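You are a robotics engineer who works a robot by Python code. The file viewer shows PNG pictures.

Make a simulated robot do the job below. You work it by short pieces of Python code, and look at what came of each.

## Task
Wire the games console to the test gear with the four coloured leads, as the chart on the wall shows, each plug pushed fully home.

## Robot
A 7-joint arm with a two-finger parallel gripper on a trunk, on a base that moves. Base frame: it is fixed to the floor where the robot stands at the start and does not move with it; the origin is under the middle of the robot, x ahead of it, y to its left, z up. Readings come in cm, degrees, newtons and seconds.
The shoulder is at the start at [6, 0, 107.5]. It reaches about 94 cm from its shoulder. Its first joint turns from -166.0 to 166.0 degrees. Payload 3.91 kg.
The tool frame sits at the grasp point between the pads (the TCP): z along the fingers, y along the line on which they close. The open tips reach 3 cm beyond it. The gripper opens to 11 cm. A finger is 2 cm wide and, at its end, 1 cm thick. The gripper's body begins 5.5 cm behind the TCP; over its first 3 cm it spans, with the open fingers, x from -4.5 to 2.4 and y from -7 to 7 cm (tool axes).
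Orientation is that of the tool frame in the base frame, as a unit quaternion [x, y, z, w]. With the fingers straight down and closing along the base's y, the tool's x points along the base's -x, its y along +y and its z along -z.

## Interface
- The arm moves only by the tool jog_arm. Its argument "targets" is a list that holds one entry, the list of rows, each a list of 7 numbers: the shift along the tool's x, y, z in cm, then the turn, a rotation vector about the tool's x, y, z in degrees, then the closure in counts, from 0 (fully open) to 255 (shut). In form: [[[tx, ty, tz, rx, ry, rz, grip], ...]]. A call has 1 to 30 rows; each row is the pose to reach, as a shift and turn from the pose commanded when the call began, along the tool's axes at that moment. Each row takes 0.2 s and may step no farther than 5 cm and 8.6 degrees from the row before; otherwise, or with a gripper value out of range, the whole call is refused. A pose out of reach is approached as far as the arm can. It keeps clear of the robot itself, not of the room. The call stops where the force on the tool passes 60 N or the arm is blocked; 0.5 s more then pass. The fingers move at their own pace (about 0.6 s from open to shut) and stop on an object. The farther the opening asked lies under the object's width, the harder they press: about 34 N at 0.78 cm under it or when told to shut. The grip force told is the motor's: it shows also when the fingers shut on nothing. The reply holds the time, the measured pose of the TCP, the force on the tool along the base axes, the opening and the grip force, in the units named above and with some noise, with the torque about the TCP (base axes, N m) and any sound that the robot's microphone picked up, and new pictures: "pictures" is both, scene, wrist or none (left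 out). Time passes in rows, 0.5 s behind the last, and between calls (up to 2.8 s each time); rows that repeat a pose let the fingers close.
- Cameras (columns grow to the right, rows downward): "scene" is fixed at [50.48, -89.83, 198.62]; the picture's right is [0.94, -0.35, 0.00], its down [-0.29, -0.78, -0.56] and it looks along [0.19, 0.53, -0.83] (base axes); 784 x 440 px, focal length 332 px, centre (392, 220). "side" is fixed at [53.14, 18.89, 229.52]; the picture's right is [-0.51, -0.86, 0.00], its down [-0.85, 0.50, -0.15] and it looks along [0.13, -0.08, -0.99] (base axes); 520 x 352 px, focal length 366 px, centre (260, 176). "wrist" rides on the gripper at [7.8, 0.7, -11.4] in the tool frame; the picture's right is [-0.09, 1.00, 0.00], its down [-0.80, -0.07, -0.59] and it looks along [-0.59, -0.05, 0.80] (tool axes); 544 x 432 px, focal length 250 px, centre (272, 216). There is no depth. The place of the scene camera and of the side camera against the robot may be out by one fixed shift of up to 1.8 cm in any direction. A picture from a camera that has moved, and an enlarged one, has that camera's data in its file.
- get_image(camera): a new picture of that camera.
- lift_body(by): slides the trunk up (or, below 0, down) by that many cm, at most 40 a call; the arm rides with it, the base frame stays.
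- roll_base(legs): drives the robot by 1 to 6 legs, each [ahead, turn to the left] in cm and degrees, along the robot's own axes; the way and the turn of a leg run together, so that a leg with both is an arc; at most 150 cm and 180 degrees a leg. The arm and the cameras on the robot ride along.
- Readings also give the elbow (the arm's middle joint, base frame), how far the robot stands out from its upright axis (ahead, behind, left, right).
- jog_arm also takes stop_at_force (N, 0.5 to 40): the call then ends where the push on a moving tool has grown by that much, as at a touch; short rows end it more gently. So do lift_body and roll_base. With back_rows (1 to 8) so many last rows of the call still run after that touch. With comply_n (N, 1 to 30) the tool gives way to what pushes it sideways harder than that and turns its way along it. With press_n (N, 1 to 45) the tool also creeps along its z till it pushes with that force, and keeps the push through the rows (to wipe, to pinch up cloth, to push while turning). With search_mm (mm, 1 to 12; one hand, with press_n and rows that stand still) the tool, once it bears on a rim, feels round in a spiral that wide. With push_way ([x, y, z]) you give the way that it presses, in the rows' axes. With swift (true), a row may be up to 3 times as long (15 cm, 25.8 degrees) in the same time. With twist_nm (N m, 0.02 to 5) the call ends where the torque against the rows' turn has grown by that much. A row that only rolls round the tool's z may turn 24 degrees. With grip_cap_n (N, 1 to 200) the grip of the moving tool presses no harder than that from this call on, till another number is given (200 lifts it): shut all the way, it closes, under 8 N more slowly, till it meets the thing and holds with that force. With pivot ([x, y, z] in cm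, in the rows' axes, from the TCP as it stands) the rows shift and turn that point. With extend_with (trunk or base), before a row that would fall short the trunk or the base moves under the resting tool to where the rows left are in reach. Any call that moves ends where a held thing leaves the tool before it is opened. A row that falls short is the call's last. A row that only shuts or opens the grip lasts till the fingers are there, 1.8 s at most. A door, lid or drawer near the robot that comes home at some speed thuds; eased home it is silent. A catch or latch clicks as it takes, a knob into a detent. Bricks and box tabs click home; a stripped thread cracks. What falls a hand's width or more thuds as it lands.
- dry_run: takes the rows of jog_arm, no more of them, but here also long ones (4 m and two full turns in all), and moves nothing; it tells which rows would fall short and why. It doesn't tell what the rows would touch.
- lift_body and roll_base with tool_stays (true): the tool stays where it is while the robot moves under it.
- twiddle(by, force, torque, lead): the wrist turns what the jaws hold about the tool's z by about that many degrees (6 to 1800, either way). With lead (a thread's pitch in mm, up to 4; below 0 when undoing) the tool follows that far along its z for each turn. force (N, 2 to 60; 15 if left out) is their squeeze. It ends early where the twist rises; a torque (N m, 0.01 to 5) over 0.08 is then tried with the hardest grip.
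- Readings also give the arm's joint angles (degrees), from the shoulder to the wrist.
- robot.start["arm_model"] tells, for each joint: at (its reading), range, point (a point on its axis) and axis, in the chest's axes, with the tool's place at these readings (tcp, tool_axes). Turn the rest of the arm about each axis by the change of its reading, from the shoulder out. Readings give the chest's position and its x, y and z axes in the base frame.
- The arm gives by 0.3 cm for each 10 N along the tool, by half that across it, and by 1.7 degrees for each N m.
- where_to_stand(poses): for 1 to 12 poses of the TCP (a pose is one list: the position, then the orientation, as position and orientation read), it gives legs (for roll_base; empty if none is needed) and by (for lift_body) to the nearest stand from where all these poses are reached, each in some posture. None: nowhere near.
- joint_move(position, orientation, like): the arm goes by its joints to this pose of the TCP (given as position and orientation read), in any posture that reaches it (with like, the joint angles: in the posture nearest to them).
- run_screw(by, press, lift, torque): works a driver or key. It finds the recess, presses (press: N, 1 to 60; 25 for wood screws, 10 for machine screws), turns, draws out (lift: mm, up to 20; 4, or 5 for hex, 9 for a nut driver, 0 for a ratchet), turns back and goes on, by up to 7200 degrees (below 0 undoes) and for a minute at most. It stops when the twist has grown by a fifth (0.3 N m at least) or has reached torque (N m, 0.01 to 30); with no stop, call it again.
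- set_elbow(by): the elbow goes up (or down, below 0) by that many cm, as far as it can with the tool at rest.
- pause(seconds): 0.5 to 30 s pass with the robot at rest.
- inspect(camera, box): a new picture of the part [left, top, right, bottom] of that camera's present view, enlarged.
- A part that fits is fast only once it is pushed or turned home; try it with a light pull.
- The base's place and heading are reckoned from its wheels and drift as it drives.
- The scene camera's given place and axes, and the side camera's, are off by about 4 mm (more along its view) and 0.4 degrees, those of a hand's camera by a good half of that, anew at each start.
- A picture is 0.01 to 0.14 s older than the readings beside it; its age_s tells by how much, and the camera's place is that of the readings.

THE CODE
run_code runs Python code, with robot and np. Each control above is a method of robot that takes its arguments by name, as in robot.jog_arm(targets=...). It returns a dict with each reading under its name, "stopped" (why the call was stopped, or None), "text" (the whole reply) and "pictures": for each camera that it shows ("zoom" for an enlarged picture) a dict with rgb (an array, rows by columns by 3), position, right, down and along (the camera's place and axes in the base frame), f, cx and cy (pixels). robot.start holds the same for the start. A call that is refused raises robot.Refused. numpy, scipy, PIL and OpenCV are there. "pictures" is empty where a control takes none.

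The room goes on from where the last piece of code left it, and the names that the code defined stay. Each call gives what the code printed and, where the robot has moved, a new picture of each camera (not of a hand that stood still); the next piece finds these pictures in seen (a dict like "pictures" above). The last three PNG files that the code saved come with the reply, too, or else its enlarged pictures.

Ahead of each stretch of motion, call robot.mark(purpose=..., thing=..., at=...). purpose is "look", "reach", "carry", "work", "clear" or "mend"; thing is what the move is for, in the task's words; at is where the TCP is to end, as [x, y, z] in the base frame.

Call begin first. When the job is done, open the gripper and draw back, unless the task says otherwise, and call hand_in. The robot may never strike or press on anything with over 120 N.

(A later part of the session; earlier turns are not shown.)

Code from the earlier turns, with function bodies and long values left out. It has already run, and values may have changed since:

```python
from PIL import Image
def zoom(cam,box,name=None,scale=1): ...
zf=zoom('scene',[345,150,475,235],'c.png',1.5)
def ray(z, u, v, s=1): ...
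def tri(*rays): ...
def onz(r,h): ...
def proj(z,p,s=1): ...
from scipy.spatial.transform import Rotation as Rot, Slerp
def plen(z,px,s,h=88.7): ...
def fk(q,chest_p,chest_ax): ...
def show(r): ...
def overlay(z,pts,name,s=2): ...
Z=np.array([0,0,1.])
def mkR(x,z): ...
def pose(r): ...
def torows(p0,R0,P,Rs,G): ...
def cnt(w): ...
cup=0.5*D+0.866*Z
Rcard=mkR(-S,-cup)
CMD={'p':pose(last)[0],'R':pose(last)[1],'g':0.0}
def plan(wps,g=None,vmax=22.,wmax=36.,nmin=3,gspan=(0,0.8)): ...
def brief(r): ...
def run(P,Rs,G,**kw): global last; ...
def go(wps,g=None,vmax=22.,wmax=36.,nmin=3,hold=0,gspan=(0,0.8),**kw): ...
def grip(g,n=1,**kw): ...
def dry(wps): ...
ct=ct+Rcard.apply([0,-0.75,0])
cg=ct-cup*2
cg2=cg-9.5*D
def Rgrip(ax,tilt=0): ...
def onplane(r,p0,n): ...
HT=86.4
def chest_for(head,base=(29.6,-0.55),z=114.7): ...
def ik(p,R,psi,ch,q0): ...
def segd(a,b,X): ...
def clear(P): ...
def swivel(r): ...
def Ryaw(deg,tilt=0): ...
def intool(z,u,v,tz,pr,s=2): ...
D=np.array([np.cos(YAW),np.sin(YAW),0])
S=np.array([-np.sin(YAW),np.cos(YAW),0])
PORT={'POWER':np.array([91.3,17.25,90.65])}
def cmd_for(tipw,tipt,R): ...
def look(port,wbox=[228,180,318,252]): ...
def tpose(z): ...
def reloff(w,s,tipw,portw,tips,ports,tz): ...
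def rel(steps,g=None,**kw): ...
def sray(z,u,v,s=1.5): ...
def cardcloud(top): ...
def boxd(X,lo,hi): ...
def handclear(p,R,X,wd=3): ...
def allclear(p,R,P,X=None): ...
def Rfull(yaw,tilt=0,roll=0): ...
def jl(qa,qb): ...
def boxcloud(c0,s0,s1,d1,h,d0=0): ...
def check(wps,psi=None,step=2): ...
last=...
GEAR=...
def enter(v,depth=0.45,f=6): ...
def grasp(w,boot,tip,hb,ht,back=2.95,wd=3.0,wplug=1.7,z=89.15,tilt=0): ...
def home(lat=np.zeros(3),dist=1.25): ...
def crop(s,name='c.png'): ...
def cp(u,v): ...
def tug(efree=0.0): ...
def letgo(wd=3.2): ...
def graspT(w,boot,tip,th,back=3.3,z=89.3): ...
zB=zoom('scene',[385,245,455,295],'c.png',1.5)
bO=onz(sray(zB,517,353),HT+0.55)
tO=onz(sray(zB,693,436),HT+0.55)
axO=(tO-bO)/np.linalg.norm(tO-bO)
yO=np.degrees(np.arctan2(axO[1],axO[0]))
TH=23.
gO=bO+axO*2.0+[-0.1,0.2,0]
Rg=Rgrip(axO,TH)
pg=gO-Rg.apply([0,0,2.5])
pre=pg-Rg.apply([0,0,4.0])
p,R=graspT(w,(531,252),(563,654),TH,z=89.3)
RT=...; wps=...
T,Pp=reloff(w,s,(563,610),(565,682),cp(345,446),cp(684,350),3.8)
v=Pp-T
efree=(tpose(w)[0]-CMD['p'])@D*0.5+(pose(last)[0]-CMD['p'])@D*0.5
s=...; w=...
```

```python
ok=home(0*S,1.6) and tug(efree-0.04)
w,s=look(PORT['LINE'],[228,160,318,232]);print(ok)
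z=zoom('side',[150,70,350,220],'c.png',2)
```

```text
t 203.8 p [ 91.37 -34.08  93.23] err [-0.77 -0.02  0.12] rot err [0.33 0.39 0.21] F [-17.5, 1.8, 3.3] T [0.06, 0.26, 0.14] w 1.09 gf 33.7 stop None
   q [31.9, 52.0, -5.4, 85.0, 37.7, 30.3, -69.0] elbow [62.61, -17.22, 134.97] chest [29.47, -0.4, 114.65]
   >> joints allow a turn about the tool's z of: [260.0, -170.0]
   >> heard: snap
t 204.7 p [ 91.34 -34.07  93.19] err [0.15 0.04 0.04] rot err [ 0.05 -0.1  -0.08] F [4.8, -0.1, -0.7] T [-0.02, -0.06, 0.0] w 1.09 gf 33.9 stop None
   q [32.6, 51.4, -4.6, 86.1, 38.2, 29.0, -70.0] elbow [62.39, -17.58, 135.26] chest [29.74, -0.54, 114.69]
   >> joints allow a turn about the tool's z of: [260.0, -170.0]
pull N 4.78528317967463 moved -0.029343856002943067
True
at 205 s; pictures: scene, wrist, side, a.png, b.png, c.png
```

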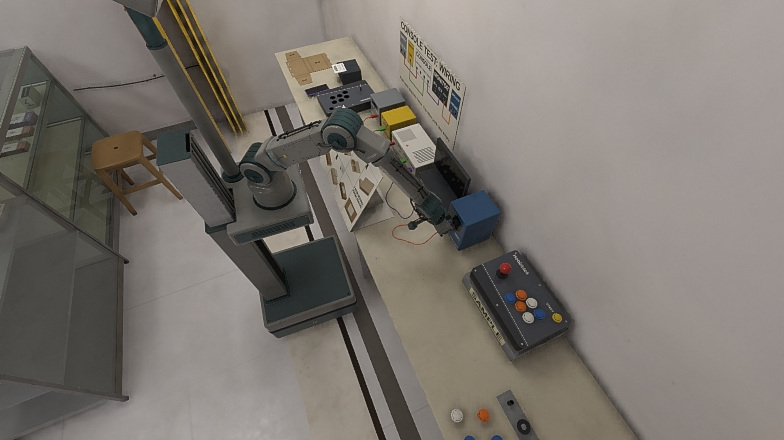

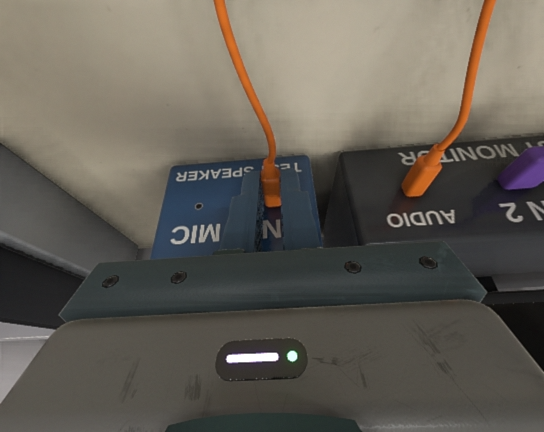

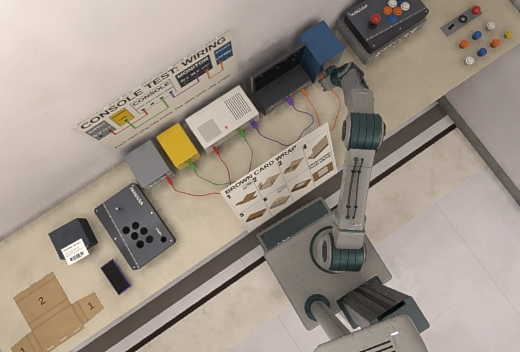

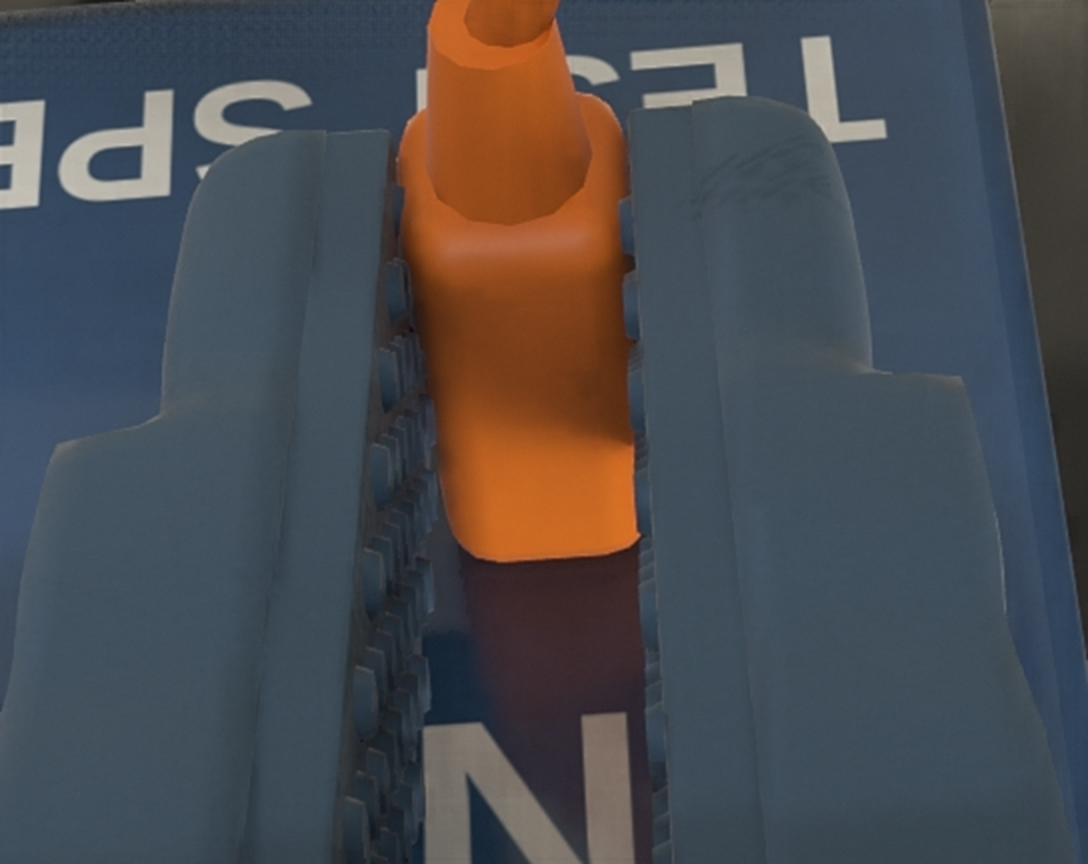

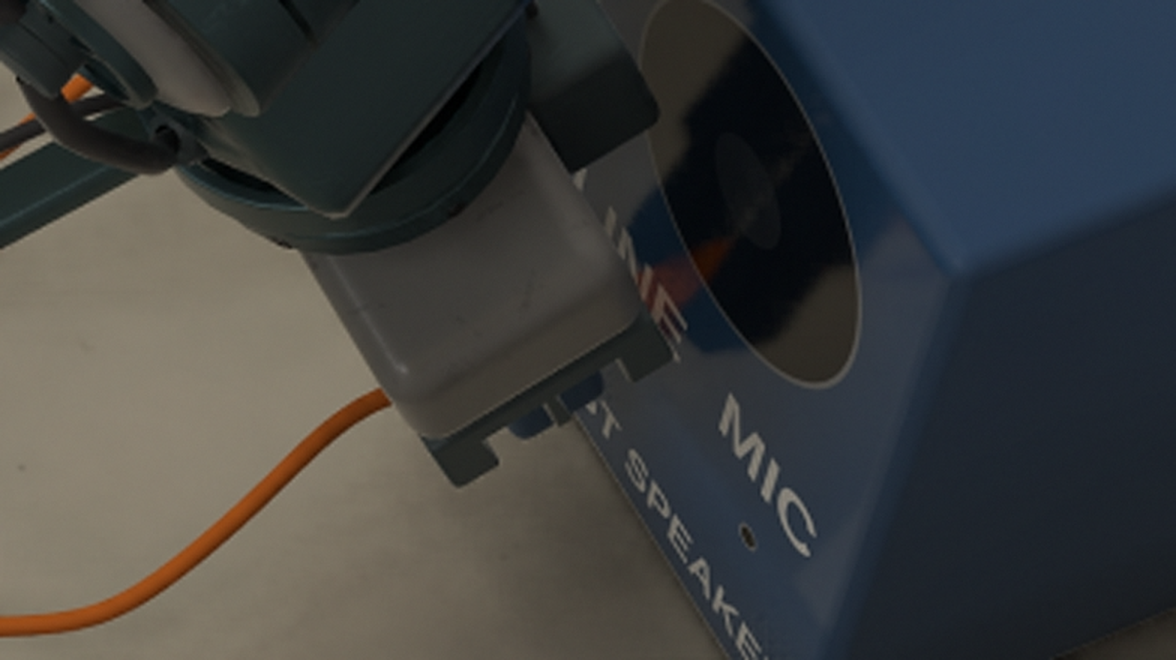

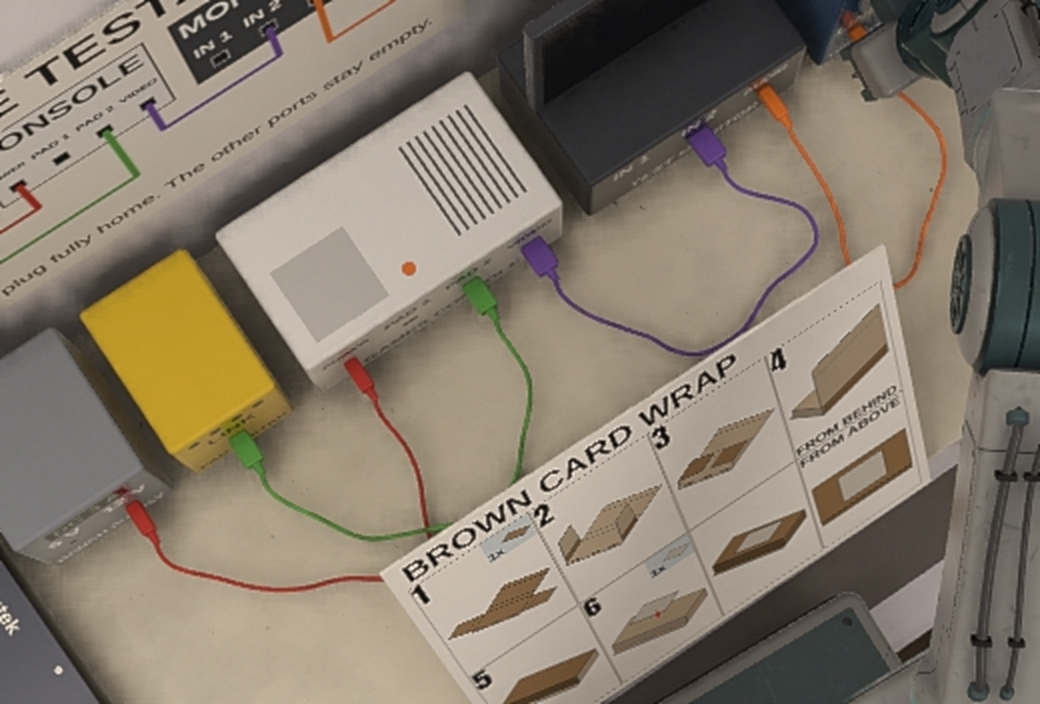

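```python
sl=Slerp([0,1],Rot.concatenate([RT,Rcard]))
pre=cg2+cup*8.5+[-0.1,0.1,0]
wps=[(CMD['p']+Z*3.8-1.3*D,RT),([86.5,-33,105],sl(0.15)),([86,-24,117],sl(0.55)),([81,-7,121.5],sl(0.92)),(pre,Rcard)]
dry(wps+[(cg2,Rcard),(cg,Rcard),(cg+cup*7,Rcard)])
if min(check(wps,psi=-4),check(wps,psi=25))>2:
    robot.mark(purpose='clear',thing='orange lead, plug in speaker LINE',at=[86.5,-33,105])
    letgo(3.0)
    robot.mark(purpose='reach',thing='the card stand, to put it back',at=list(cg2))
    r=go(wps,g=cnt(3.6),vmax=20);print(swivel(r))
    w=zoom('wrist',[60,0,400,270])
    ct2=ct-9.5*D
    overlay(w,{'ct':ct2,'ct+5':ct2+5*S,'ct-5':ct2-5*S},'a.png')
    z=zoom('scene',[390,180,470,255],'b.png',1.5)
```

```text
every row is in reach
19 rows {'card fing': (3.7, 18), 'gear fing': (1.3, 0), 'gear body': (1.8, 0), 'gear flange': (3.7, 0)}
  q range [-12.  21. -11.  73.   1.  30. -95.] [ 34.  50.  -5.  96.  39.  98. -70.]
19 rows {'card fing': (3.7, 18), 'gear fing': (1.3, 0), 'gear body': (1.8, 0), 'gear flange': (3.7, 0)}
  q range [ 35.  29.  31.  73. -21.  26. -75.] [ 62.  54.  53.  96. -13. 101. -26.]
t 205.4 p [ 91.25 -34.14  93.05] err [-0.1  -0.04 -0.1 ] rot err [ 0.14 -0.09  0.06] F [0.3, 0.1, -0.3] T [0.0, 0.0, -0.02] w 3.01 gf 0.1 stop None
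   q [32.6, 51.4, -4.6, 86.2, 38.2, 29.1, -69.9] elbow [62.39, -17.58, 135.26] chest [29.72, -0.54, 114.7]
   >> joints allow a turn about the tool's z of: [260.0, -170.0]
t 210.5 p [ 75.72   1.91 118.43] err [-0.05  0.24 -0.  ] rot err [ 0.22  0.02 -0.29] F [-0.6, -0.5, 0.3] T [0.03, 0.02, 0.0] w 3.58 gf 0.0 stop None
   q [1.9, 21.6, 6.6, 95.2, -1.4, 93.2, -87.5] elbow [52.97, 0.09, 148.32] chest [29.63, -0.51, 114.73]
   >> joints allow a turn about the tool's z of: [310.0, -90.0]
(np.float64(2.887216126837248), [32.9, 26.6, 6.6])
at 211 s; pictures: scene, wrist, side, a.png, b.png
```

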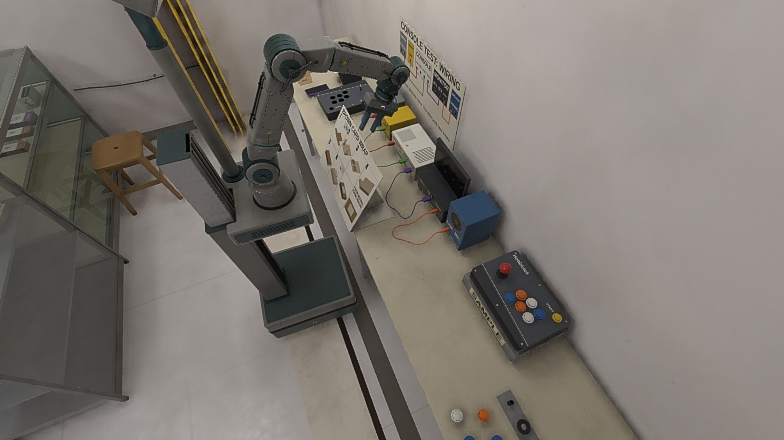

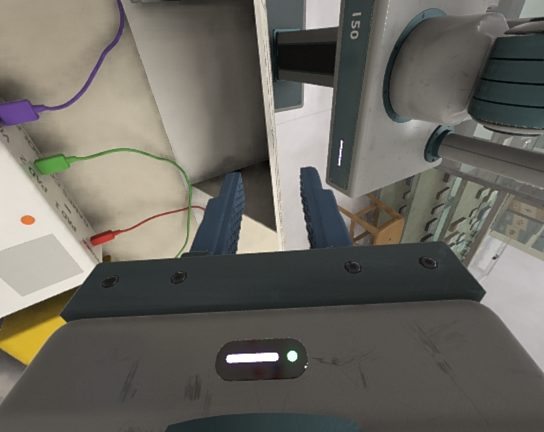

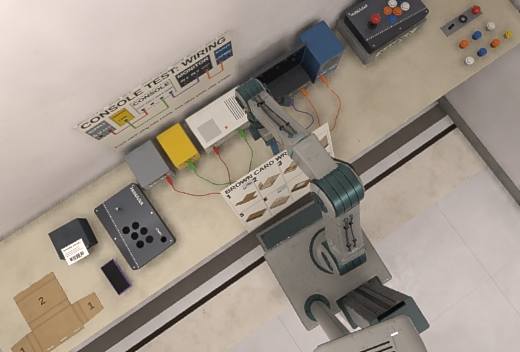

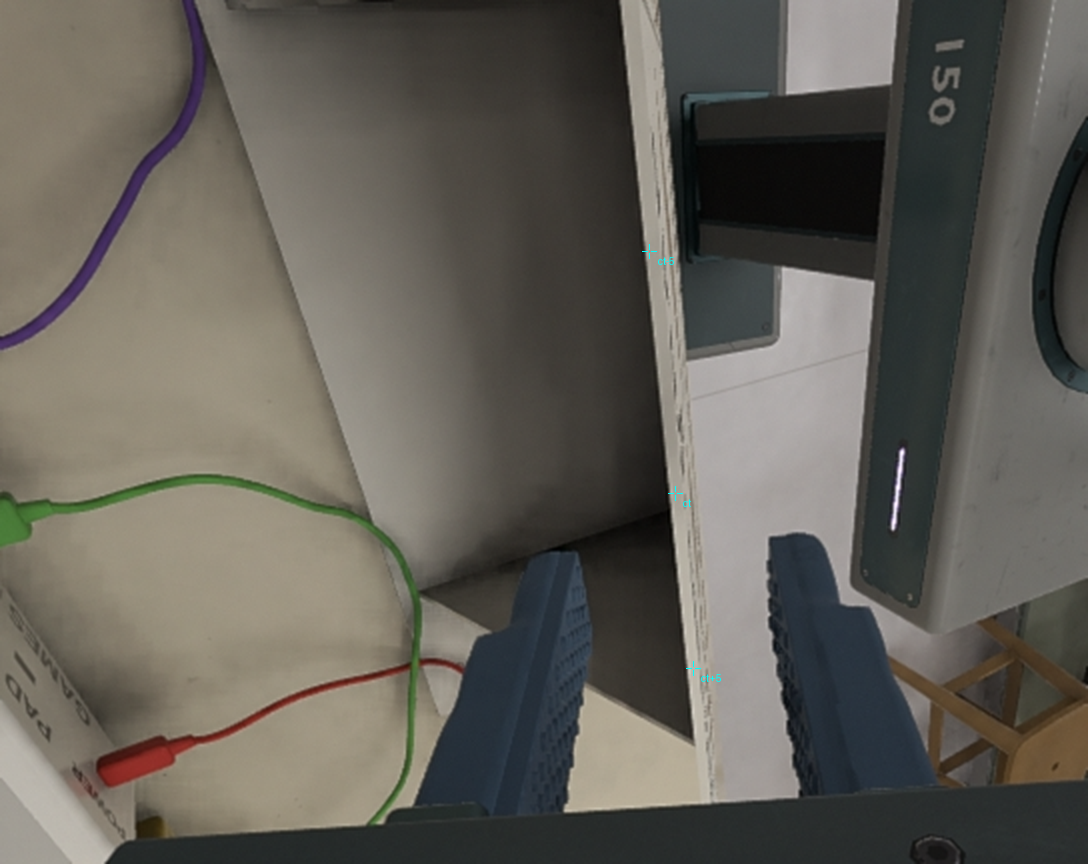

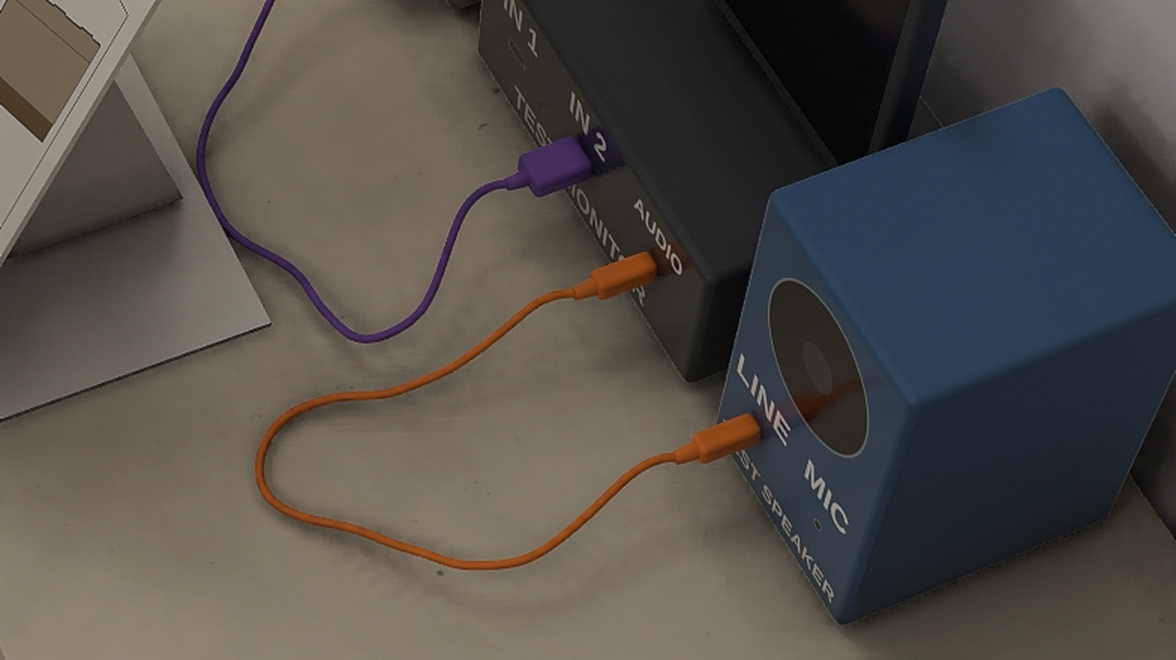

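```python
g2=cg2+[-0.05,0.0,0.0]
r=go([(g2+cup*5.5,Rcard),(g2,Rcard)],g=cnt(3),vmax=10)
r=grip(255,n=1)
robot.mark(purpose='carry',thing='the card stand, back to its place',at=list(g2+8.3*D))
if 0.15<last['gripper_width']<0.6:
    r=rel([D*x+0.04*Z for x in np.r_[0.15,0.45,np.linspace(0.85,5.3,10)]],stop_at_force=5)
w=zoom('wrist',[0,0,340,270],'a.png',2)
z=zoom('scene',[360,110,470,255],'b.png',1.5)
```

```text
t 212.9 p [ 71.66   1.35 111.01] err [ 0.09  0.   -0.06] rot err [ 0.22  0.02 -0.29] F [-0.8, -0.5, -0.8] T [-0.03, 0.0, -0.03] w 2.99 gf 0.1 stop None
   q [3.0, 21.6, 6.4, 109.0, -1.8, 79.6, -88.4] elbow [53.15, -0.69, 148.44] chest [29.42, 0.04, 114.72]
   >> joints allow a turn about the tool's z of: [330.0, -90.0]
t 213.6 p [ 71.62   1.38 111.05] err [ 0.05  0.03 -0.02] rot err [ 0.22  0.02 -0.29] F [0.1, 0.7, 1.0] T [0.03, 0.15, -0.03] w 0.27 gf 34.4 stop None
   q [3.0, 21.5, 6.4, 109.1, -1.8, 79.6, -88.4] elbow [52.66, -0.44, 148.35] chest [29.42, 0.06, 114.72]
   >> mean force: [-0.1, -0.21, 0.58]
   >> joints allow a turn about the tool's z of: [330.0, -90.0]
t 216.3 p [ 77.     1.61 111.03] err [ 0.14 -0.06 -0.08] rot err [ 0.24  0.   -0.21] F [-0.5, 0.6, 0.9] T [0.04, 0.05, 0.03] w 0.28 gf 34.1 stop None
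   q [0.9, 28.2, 4.5, 97.8, -1.6, 84.1, -88.6] elbow [56.69, 0.24, 146.26] chest [29.48, -0.28, 114.69]
   >> joints allow a turn about the tool's z of: [320.0, -140.0]
at 216 s; pictures: scene, wrist, side, a.png, b.png
```

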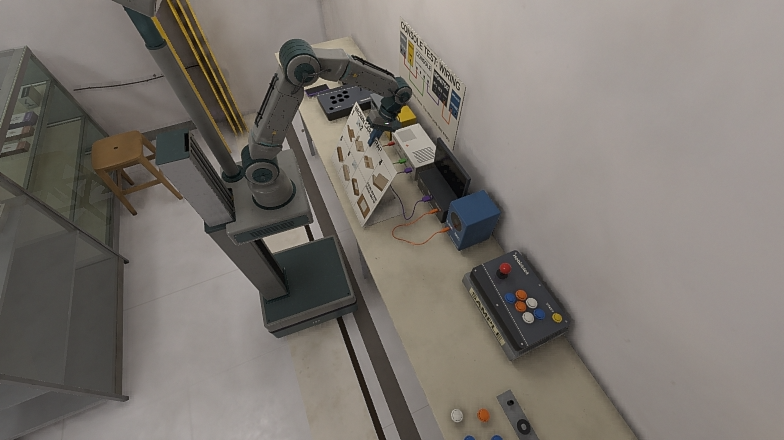

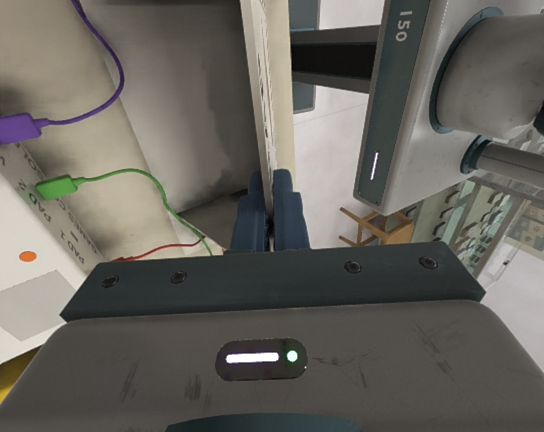

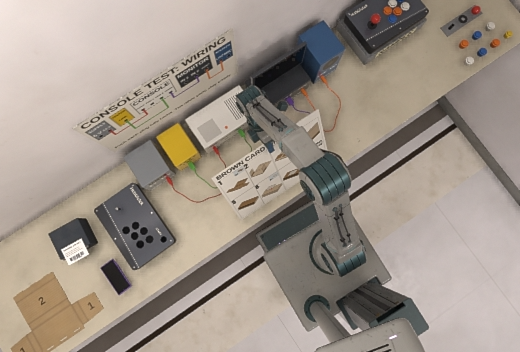

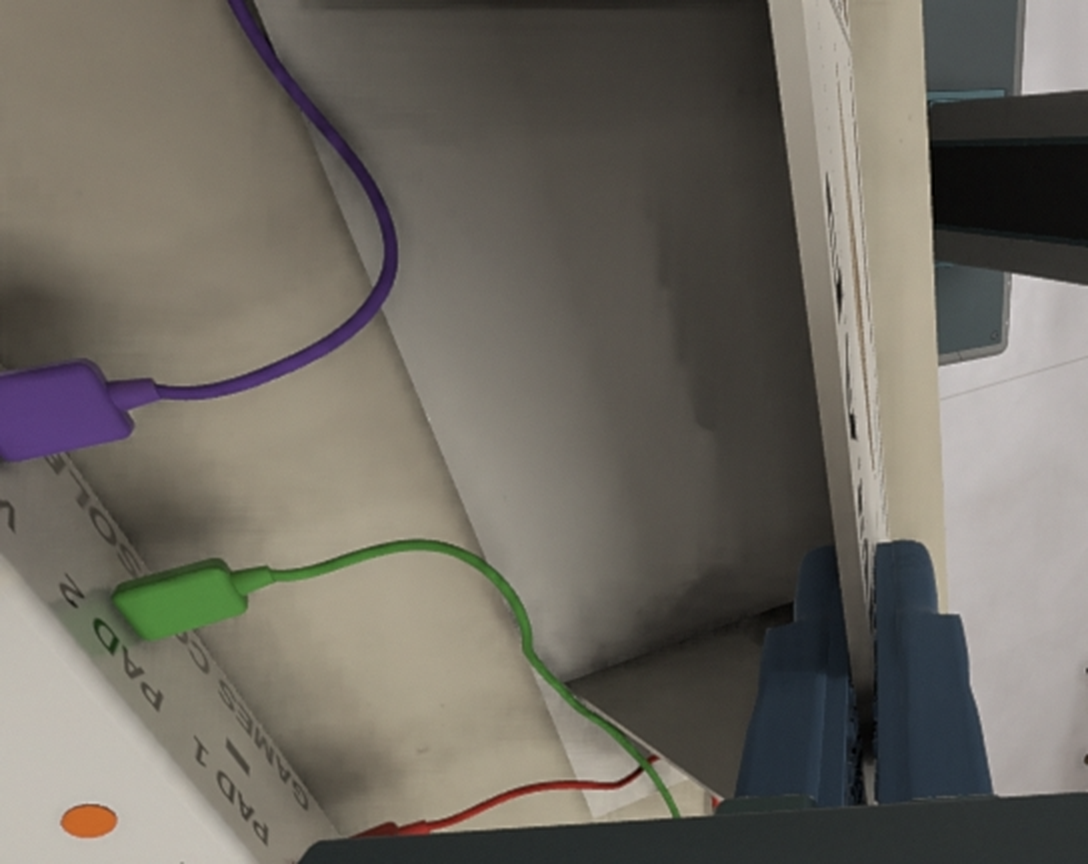

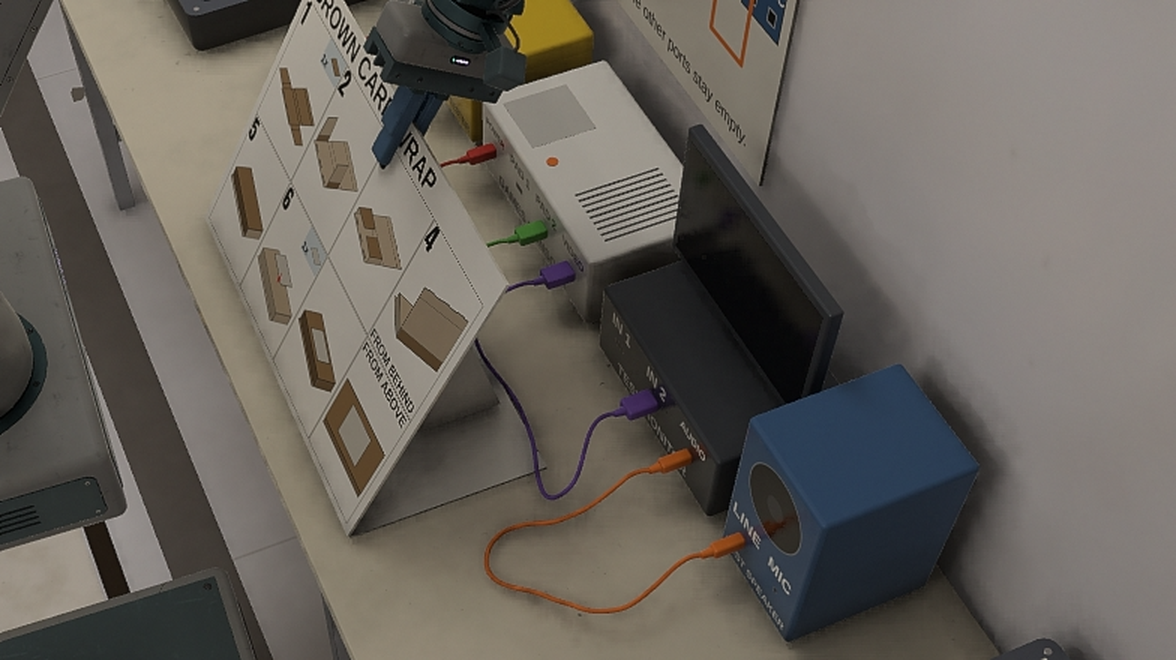

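```python
r=rel([D*x-0.03*Z*min(1,x/2.5) for x in (0.2,0.6,1.05,1.5,1.95,2.4,2.75,2.9)],stop_at_force=4)
w=zoom('wrist',[0,0,340,270],'a.png',2)
z=zoom('scene',[360,110,470,255],'b.png',1.5)
```

```text
t 218.6 p [ 79.84   1.62 111.13] err [ 0.08 -0.22  0.05] rot err [ 0.24  0.   -0.21] F [1.1, -1.0, 1.1] T [-0.03, -0.04, 0.01] w 0.28 gf 33.9 stop stopped in row 8: the force on the tool changed by as much as was asked; the commanded pose now lies on the row's line, as far along as the tool got
   q [0.5, 31.5, 4.6, 92.0, -1.7, 86.5, -88.1] elbow [58.48, 0.11, 144.67] chest [29.7, -0.4, 114.63]
   >> joints allow a turn about the tool's z of: [310.0, -130.0]
   >> stopped in row 8: the force on the tool changed by as much as was asked; the commanded pose now lies on the row's line, as far along as the tool got
at 219 s; pictures: scene, wrist, side, a.png, b.png
```

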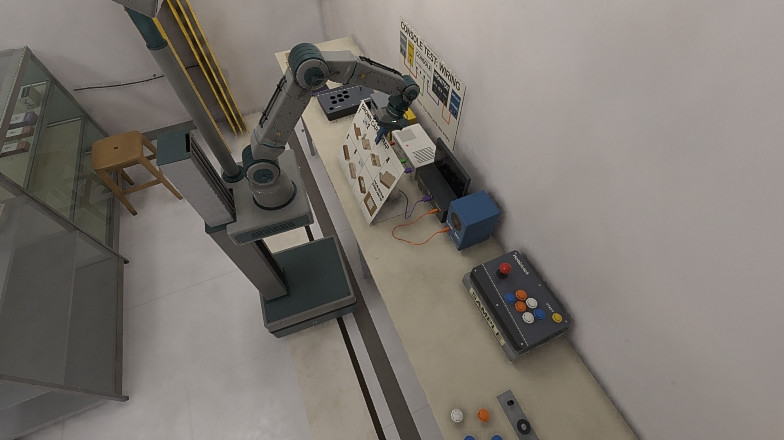

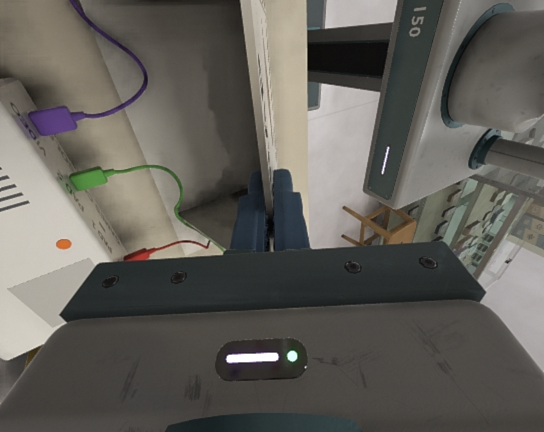

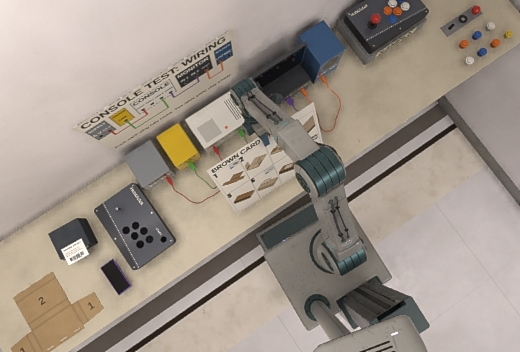

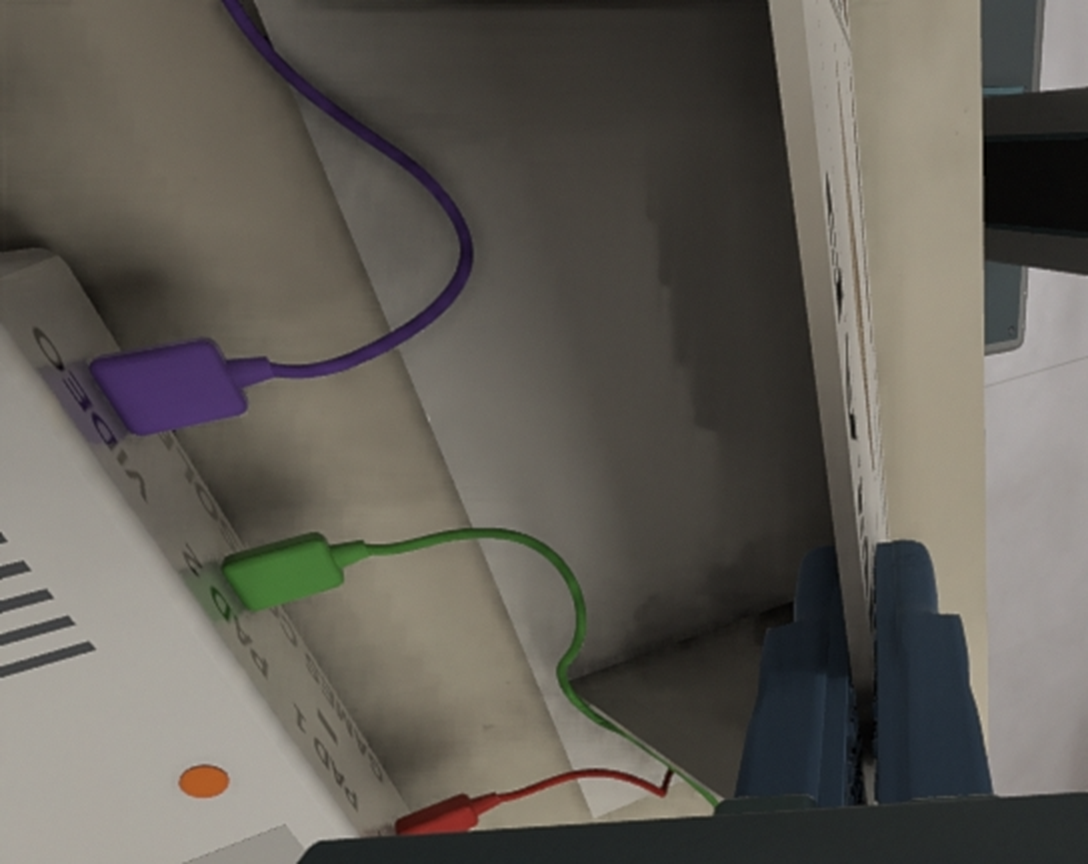

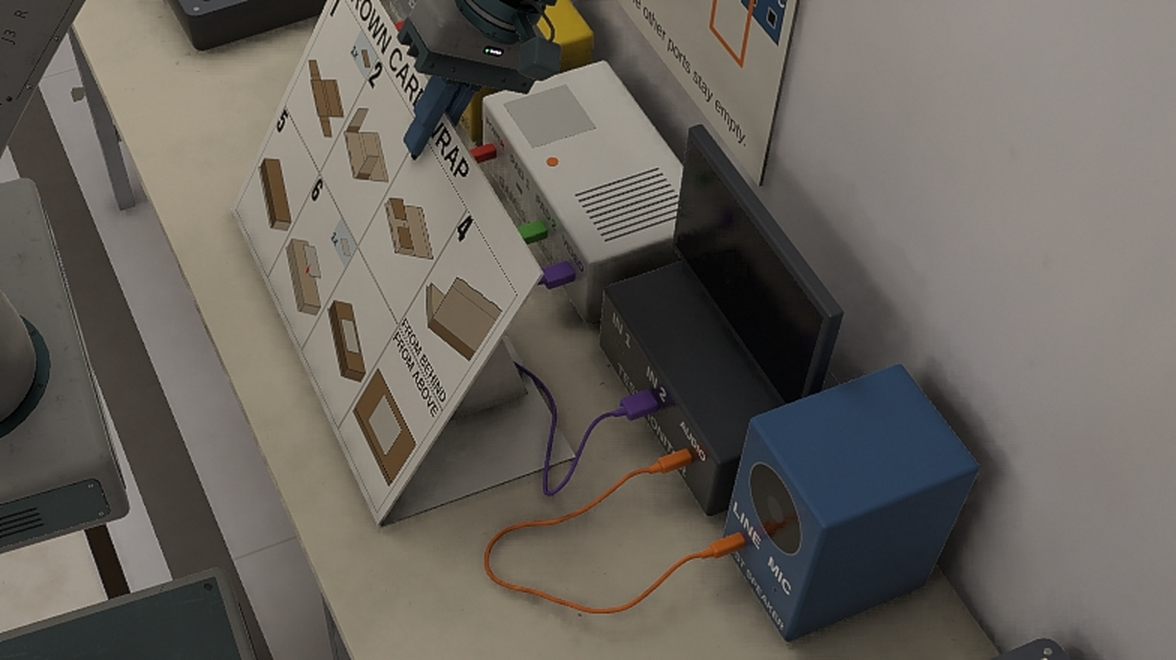

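```python
robot.mark(purpose='clear',thing='the card stand',at=[66,-16,125])
p0=CMD['p'].copy()
wps=[(p0+cup*8,Rcard),([77,-5,123.5],Slerp([0,1],Rot.concatenate([Rcard,Ryaw(80)]))(0.4)),([66,-16,125],Slerp([0,1],Rot.concatenate([Rcard,Ryaw(80)]))(0.8))]
dry(wps)
grip(cnt(3.5),n=1)
r=go(wps,g=0,vmax=16,gspan=(0.3,0.9))
z=zoom('side',[150,115,250,195],'a.png',2)
z=zoom('side',[235,60,345,145],'b.png',2)
z=zoom('scene',[330,80,520,260],'c.png',1.5)
```

```text
every row is in reach
t 219.8 p [ 79.57   1.94 111.09] err [-0.27  0.32 -0.04] rot err [ 0.24  0.   -0.21] F [0.2, 0.5, -0.2] T [0.0, 0.03, 0.01] w 3.47 gf 0.0 stop None
   q [0.4, 31.2, 4.7, 92.6, -1.6, 86.3, -88.0] elbow [58.49, 0.18, 145.01] chest [29.68, -0.38, 114.63]
   >> mean force: [0.07, -0.17, 0.32]
   >> joints allow a turn about the tool's z of: [310.0, -130.0]
t 223.1 p [ 65.32 -15.71 125.11] err [-0.68  0.29  0.11] rot err [ 0.14 -0.34  0.06] F [-0.3, 1.1, -0.1] T [0.0, 0.02, -0.02] w 10.95 gf 0.0 stop None
   q [18.6, -3.7, -7.2, 111.9, -2.8, 77.0, -107.6] elbow [36.78, -0.96, 152.46] chest [29.39, -0.12, 114.64]
   >> joints allow a turn about the tool's z of: [280.0, -60.0]
at 223 s; pictures: scene, wrist, side, a.png, b.png, c.png
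```

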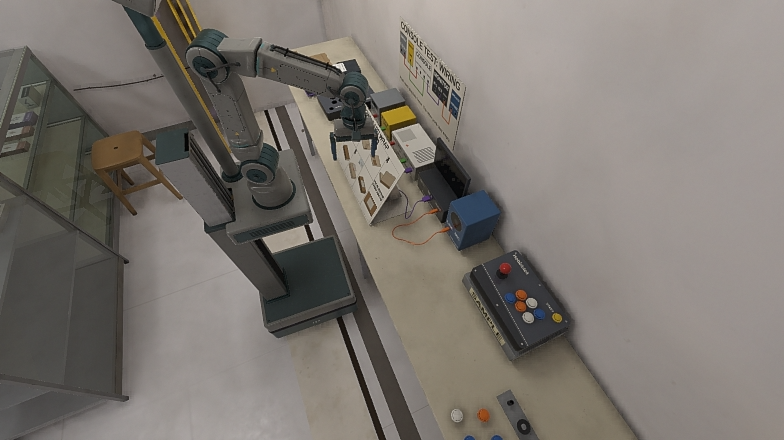

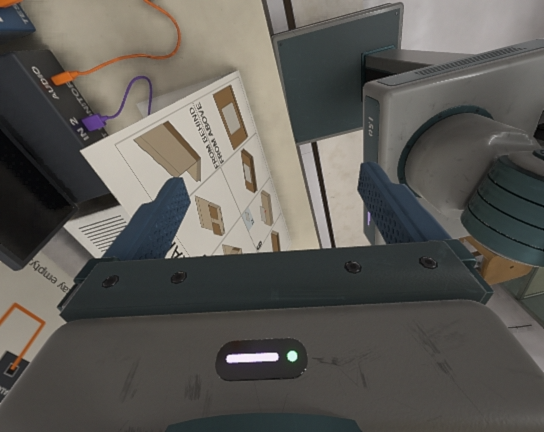

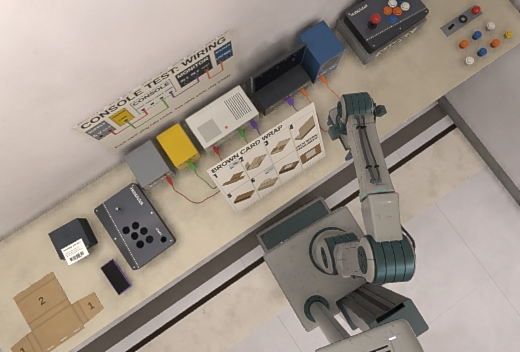

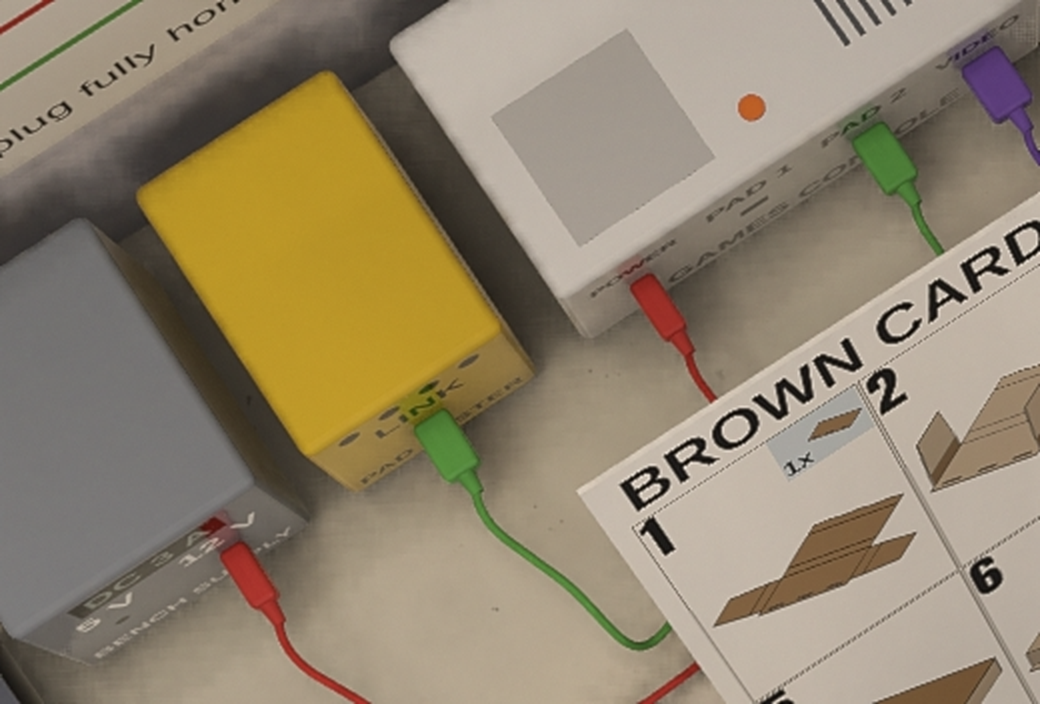

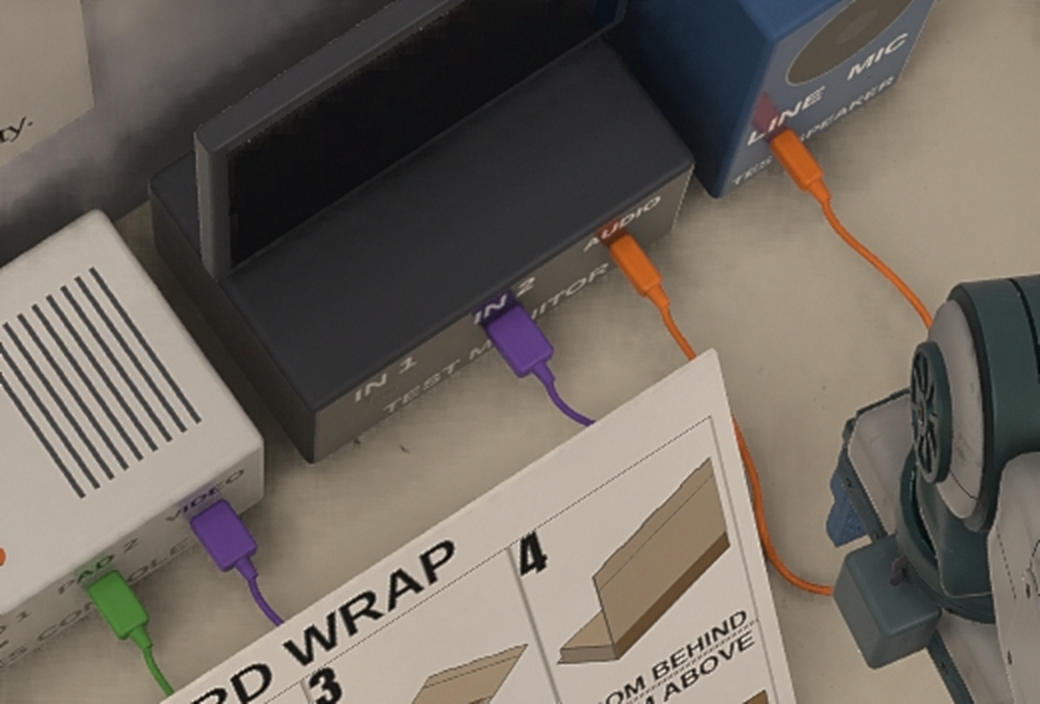

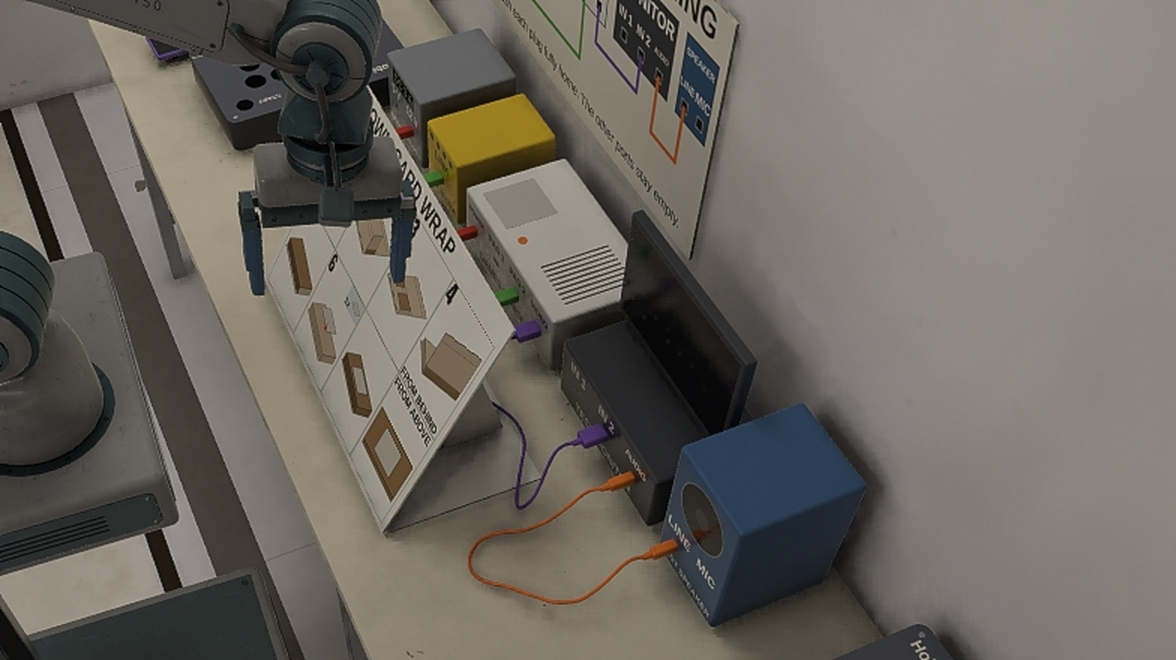

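```python
print('card foot now',onz(ray(z,386,533,1.5),88.4),'start',onz(ray(zf,294,577,1.5),88.4))
print('card top now',onz(ray(z,514,333,1.5),114.2),'start',onz(ray(zf,573,148,1.5),114.2))
for cam,n in (('scene','a.png'),('side','b.png')):
    a=robot.start['pictures'][cam]['rgb'].astype(float);b=robot.get_image(camera=cam)['pictures'][cam]['rgb'].astype(float)
    d=np.abs(a-b*a.mean()/b.mean()).max(2)
    Image.fromarray(np.clip(d*3,0,255).astype('uint8')).resize((a.shape[1]*3//2,a.shape[0]*3//2)).save(n)
```

```text
card foot now [ 67.35 -18.65  88.4 ] start [ 68.34 -18.47  88.4 ]
card top now [ 81.58 -18.15 114.2 ] start [ 82.93 -17.77 114.2 ]
at 223 s; pictures: a.png, b.png
```

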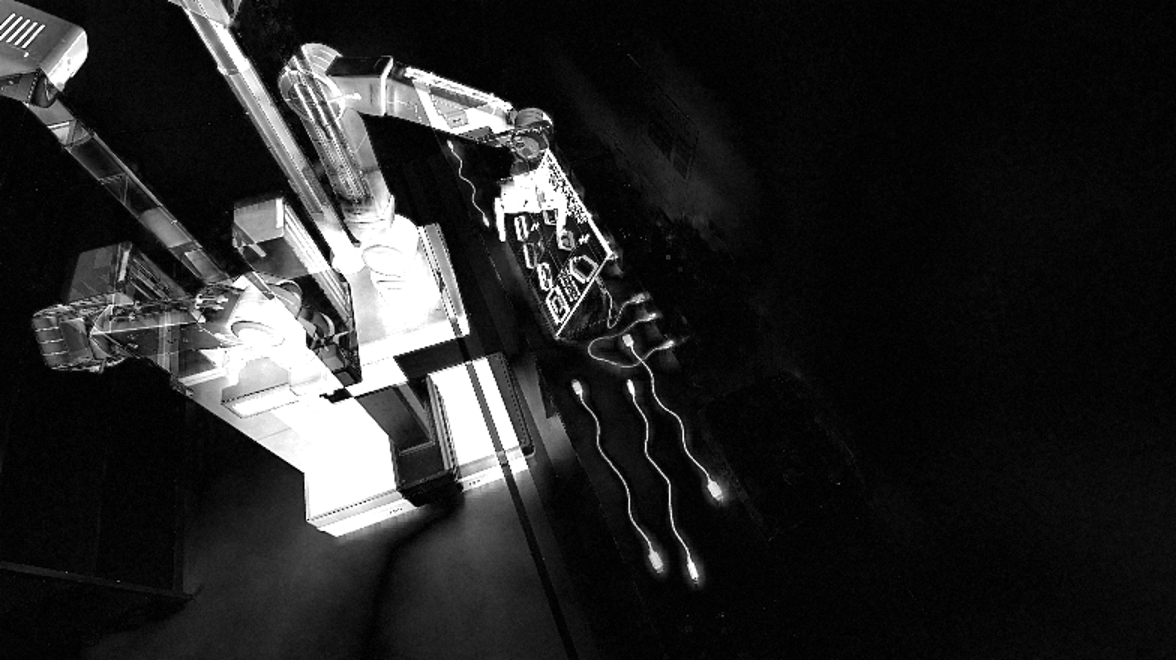

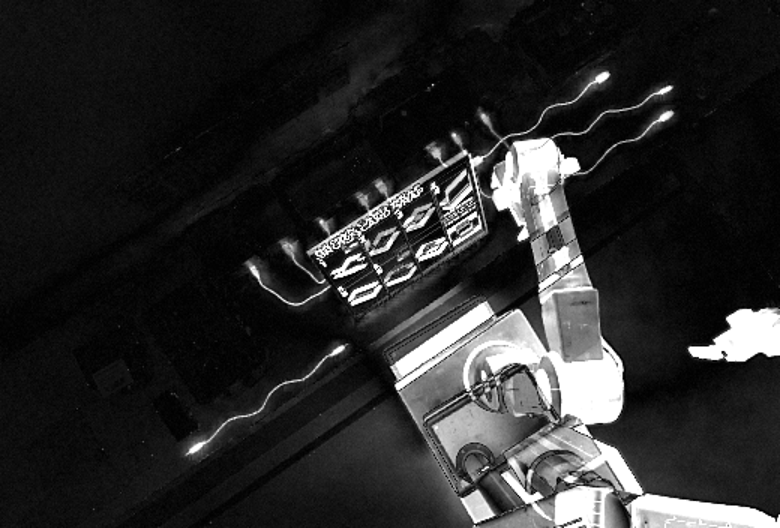

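Request:
hand_in()

```text
Handed in.
```

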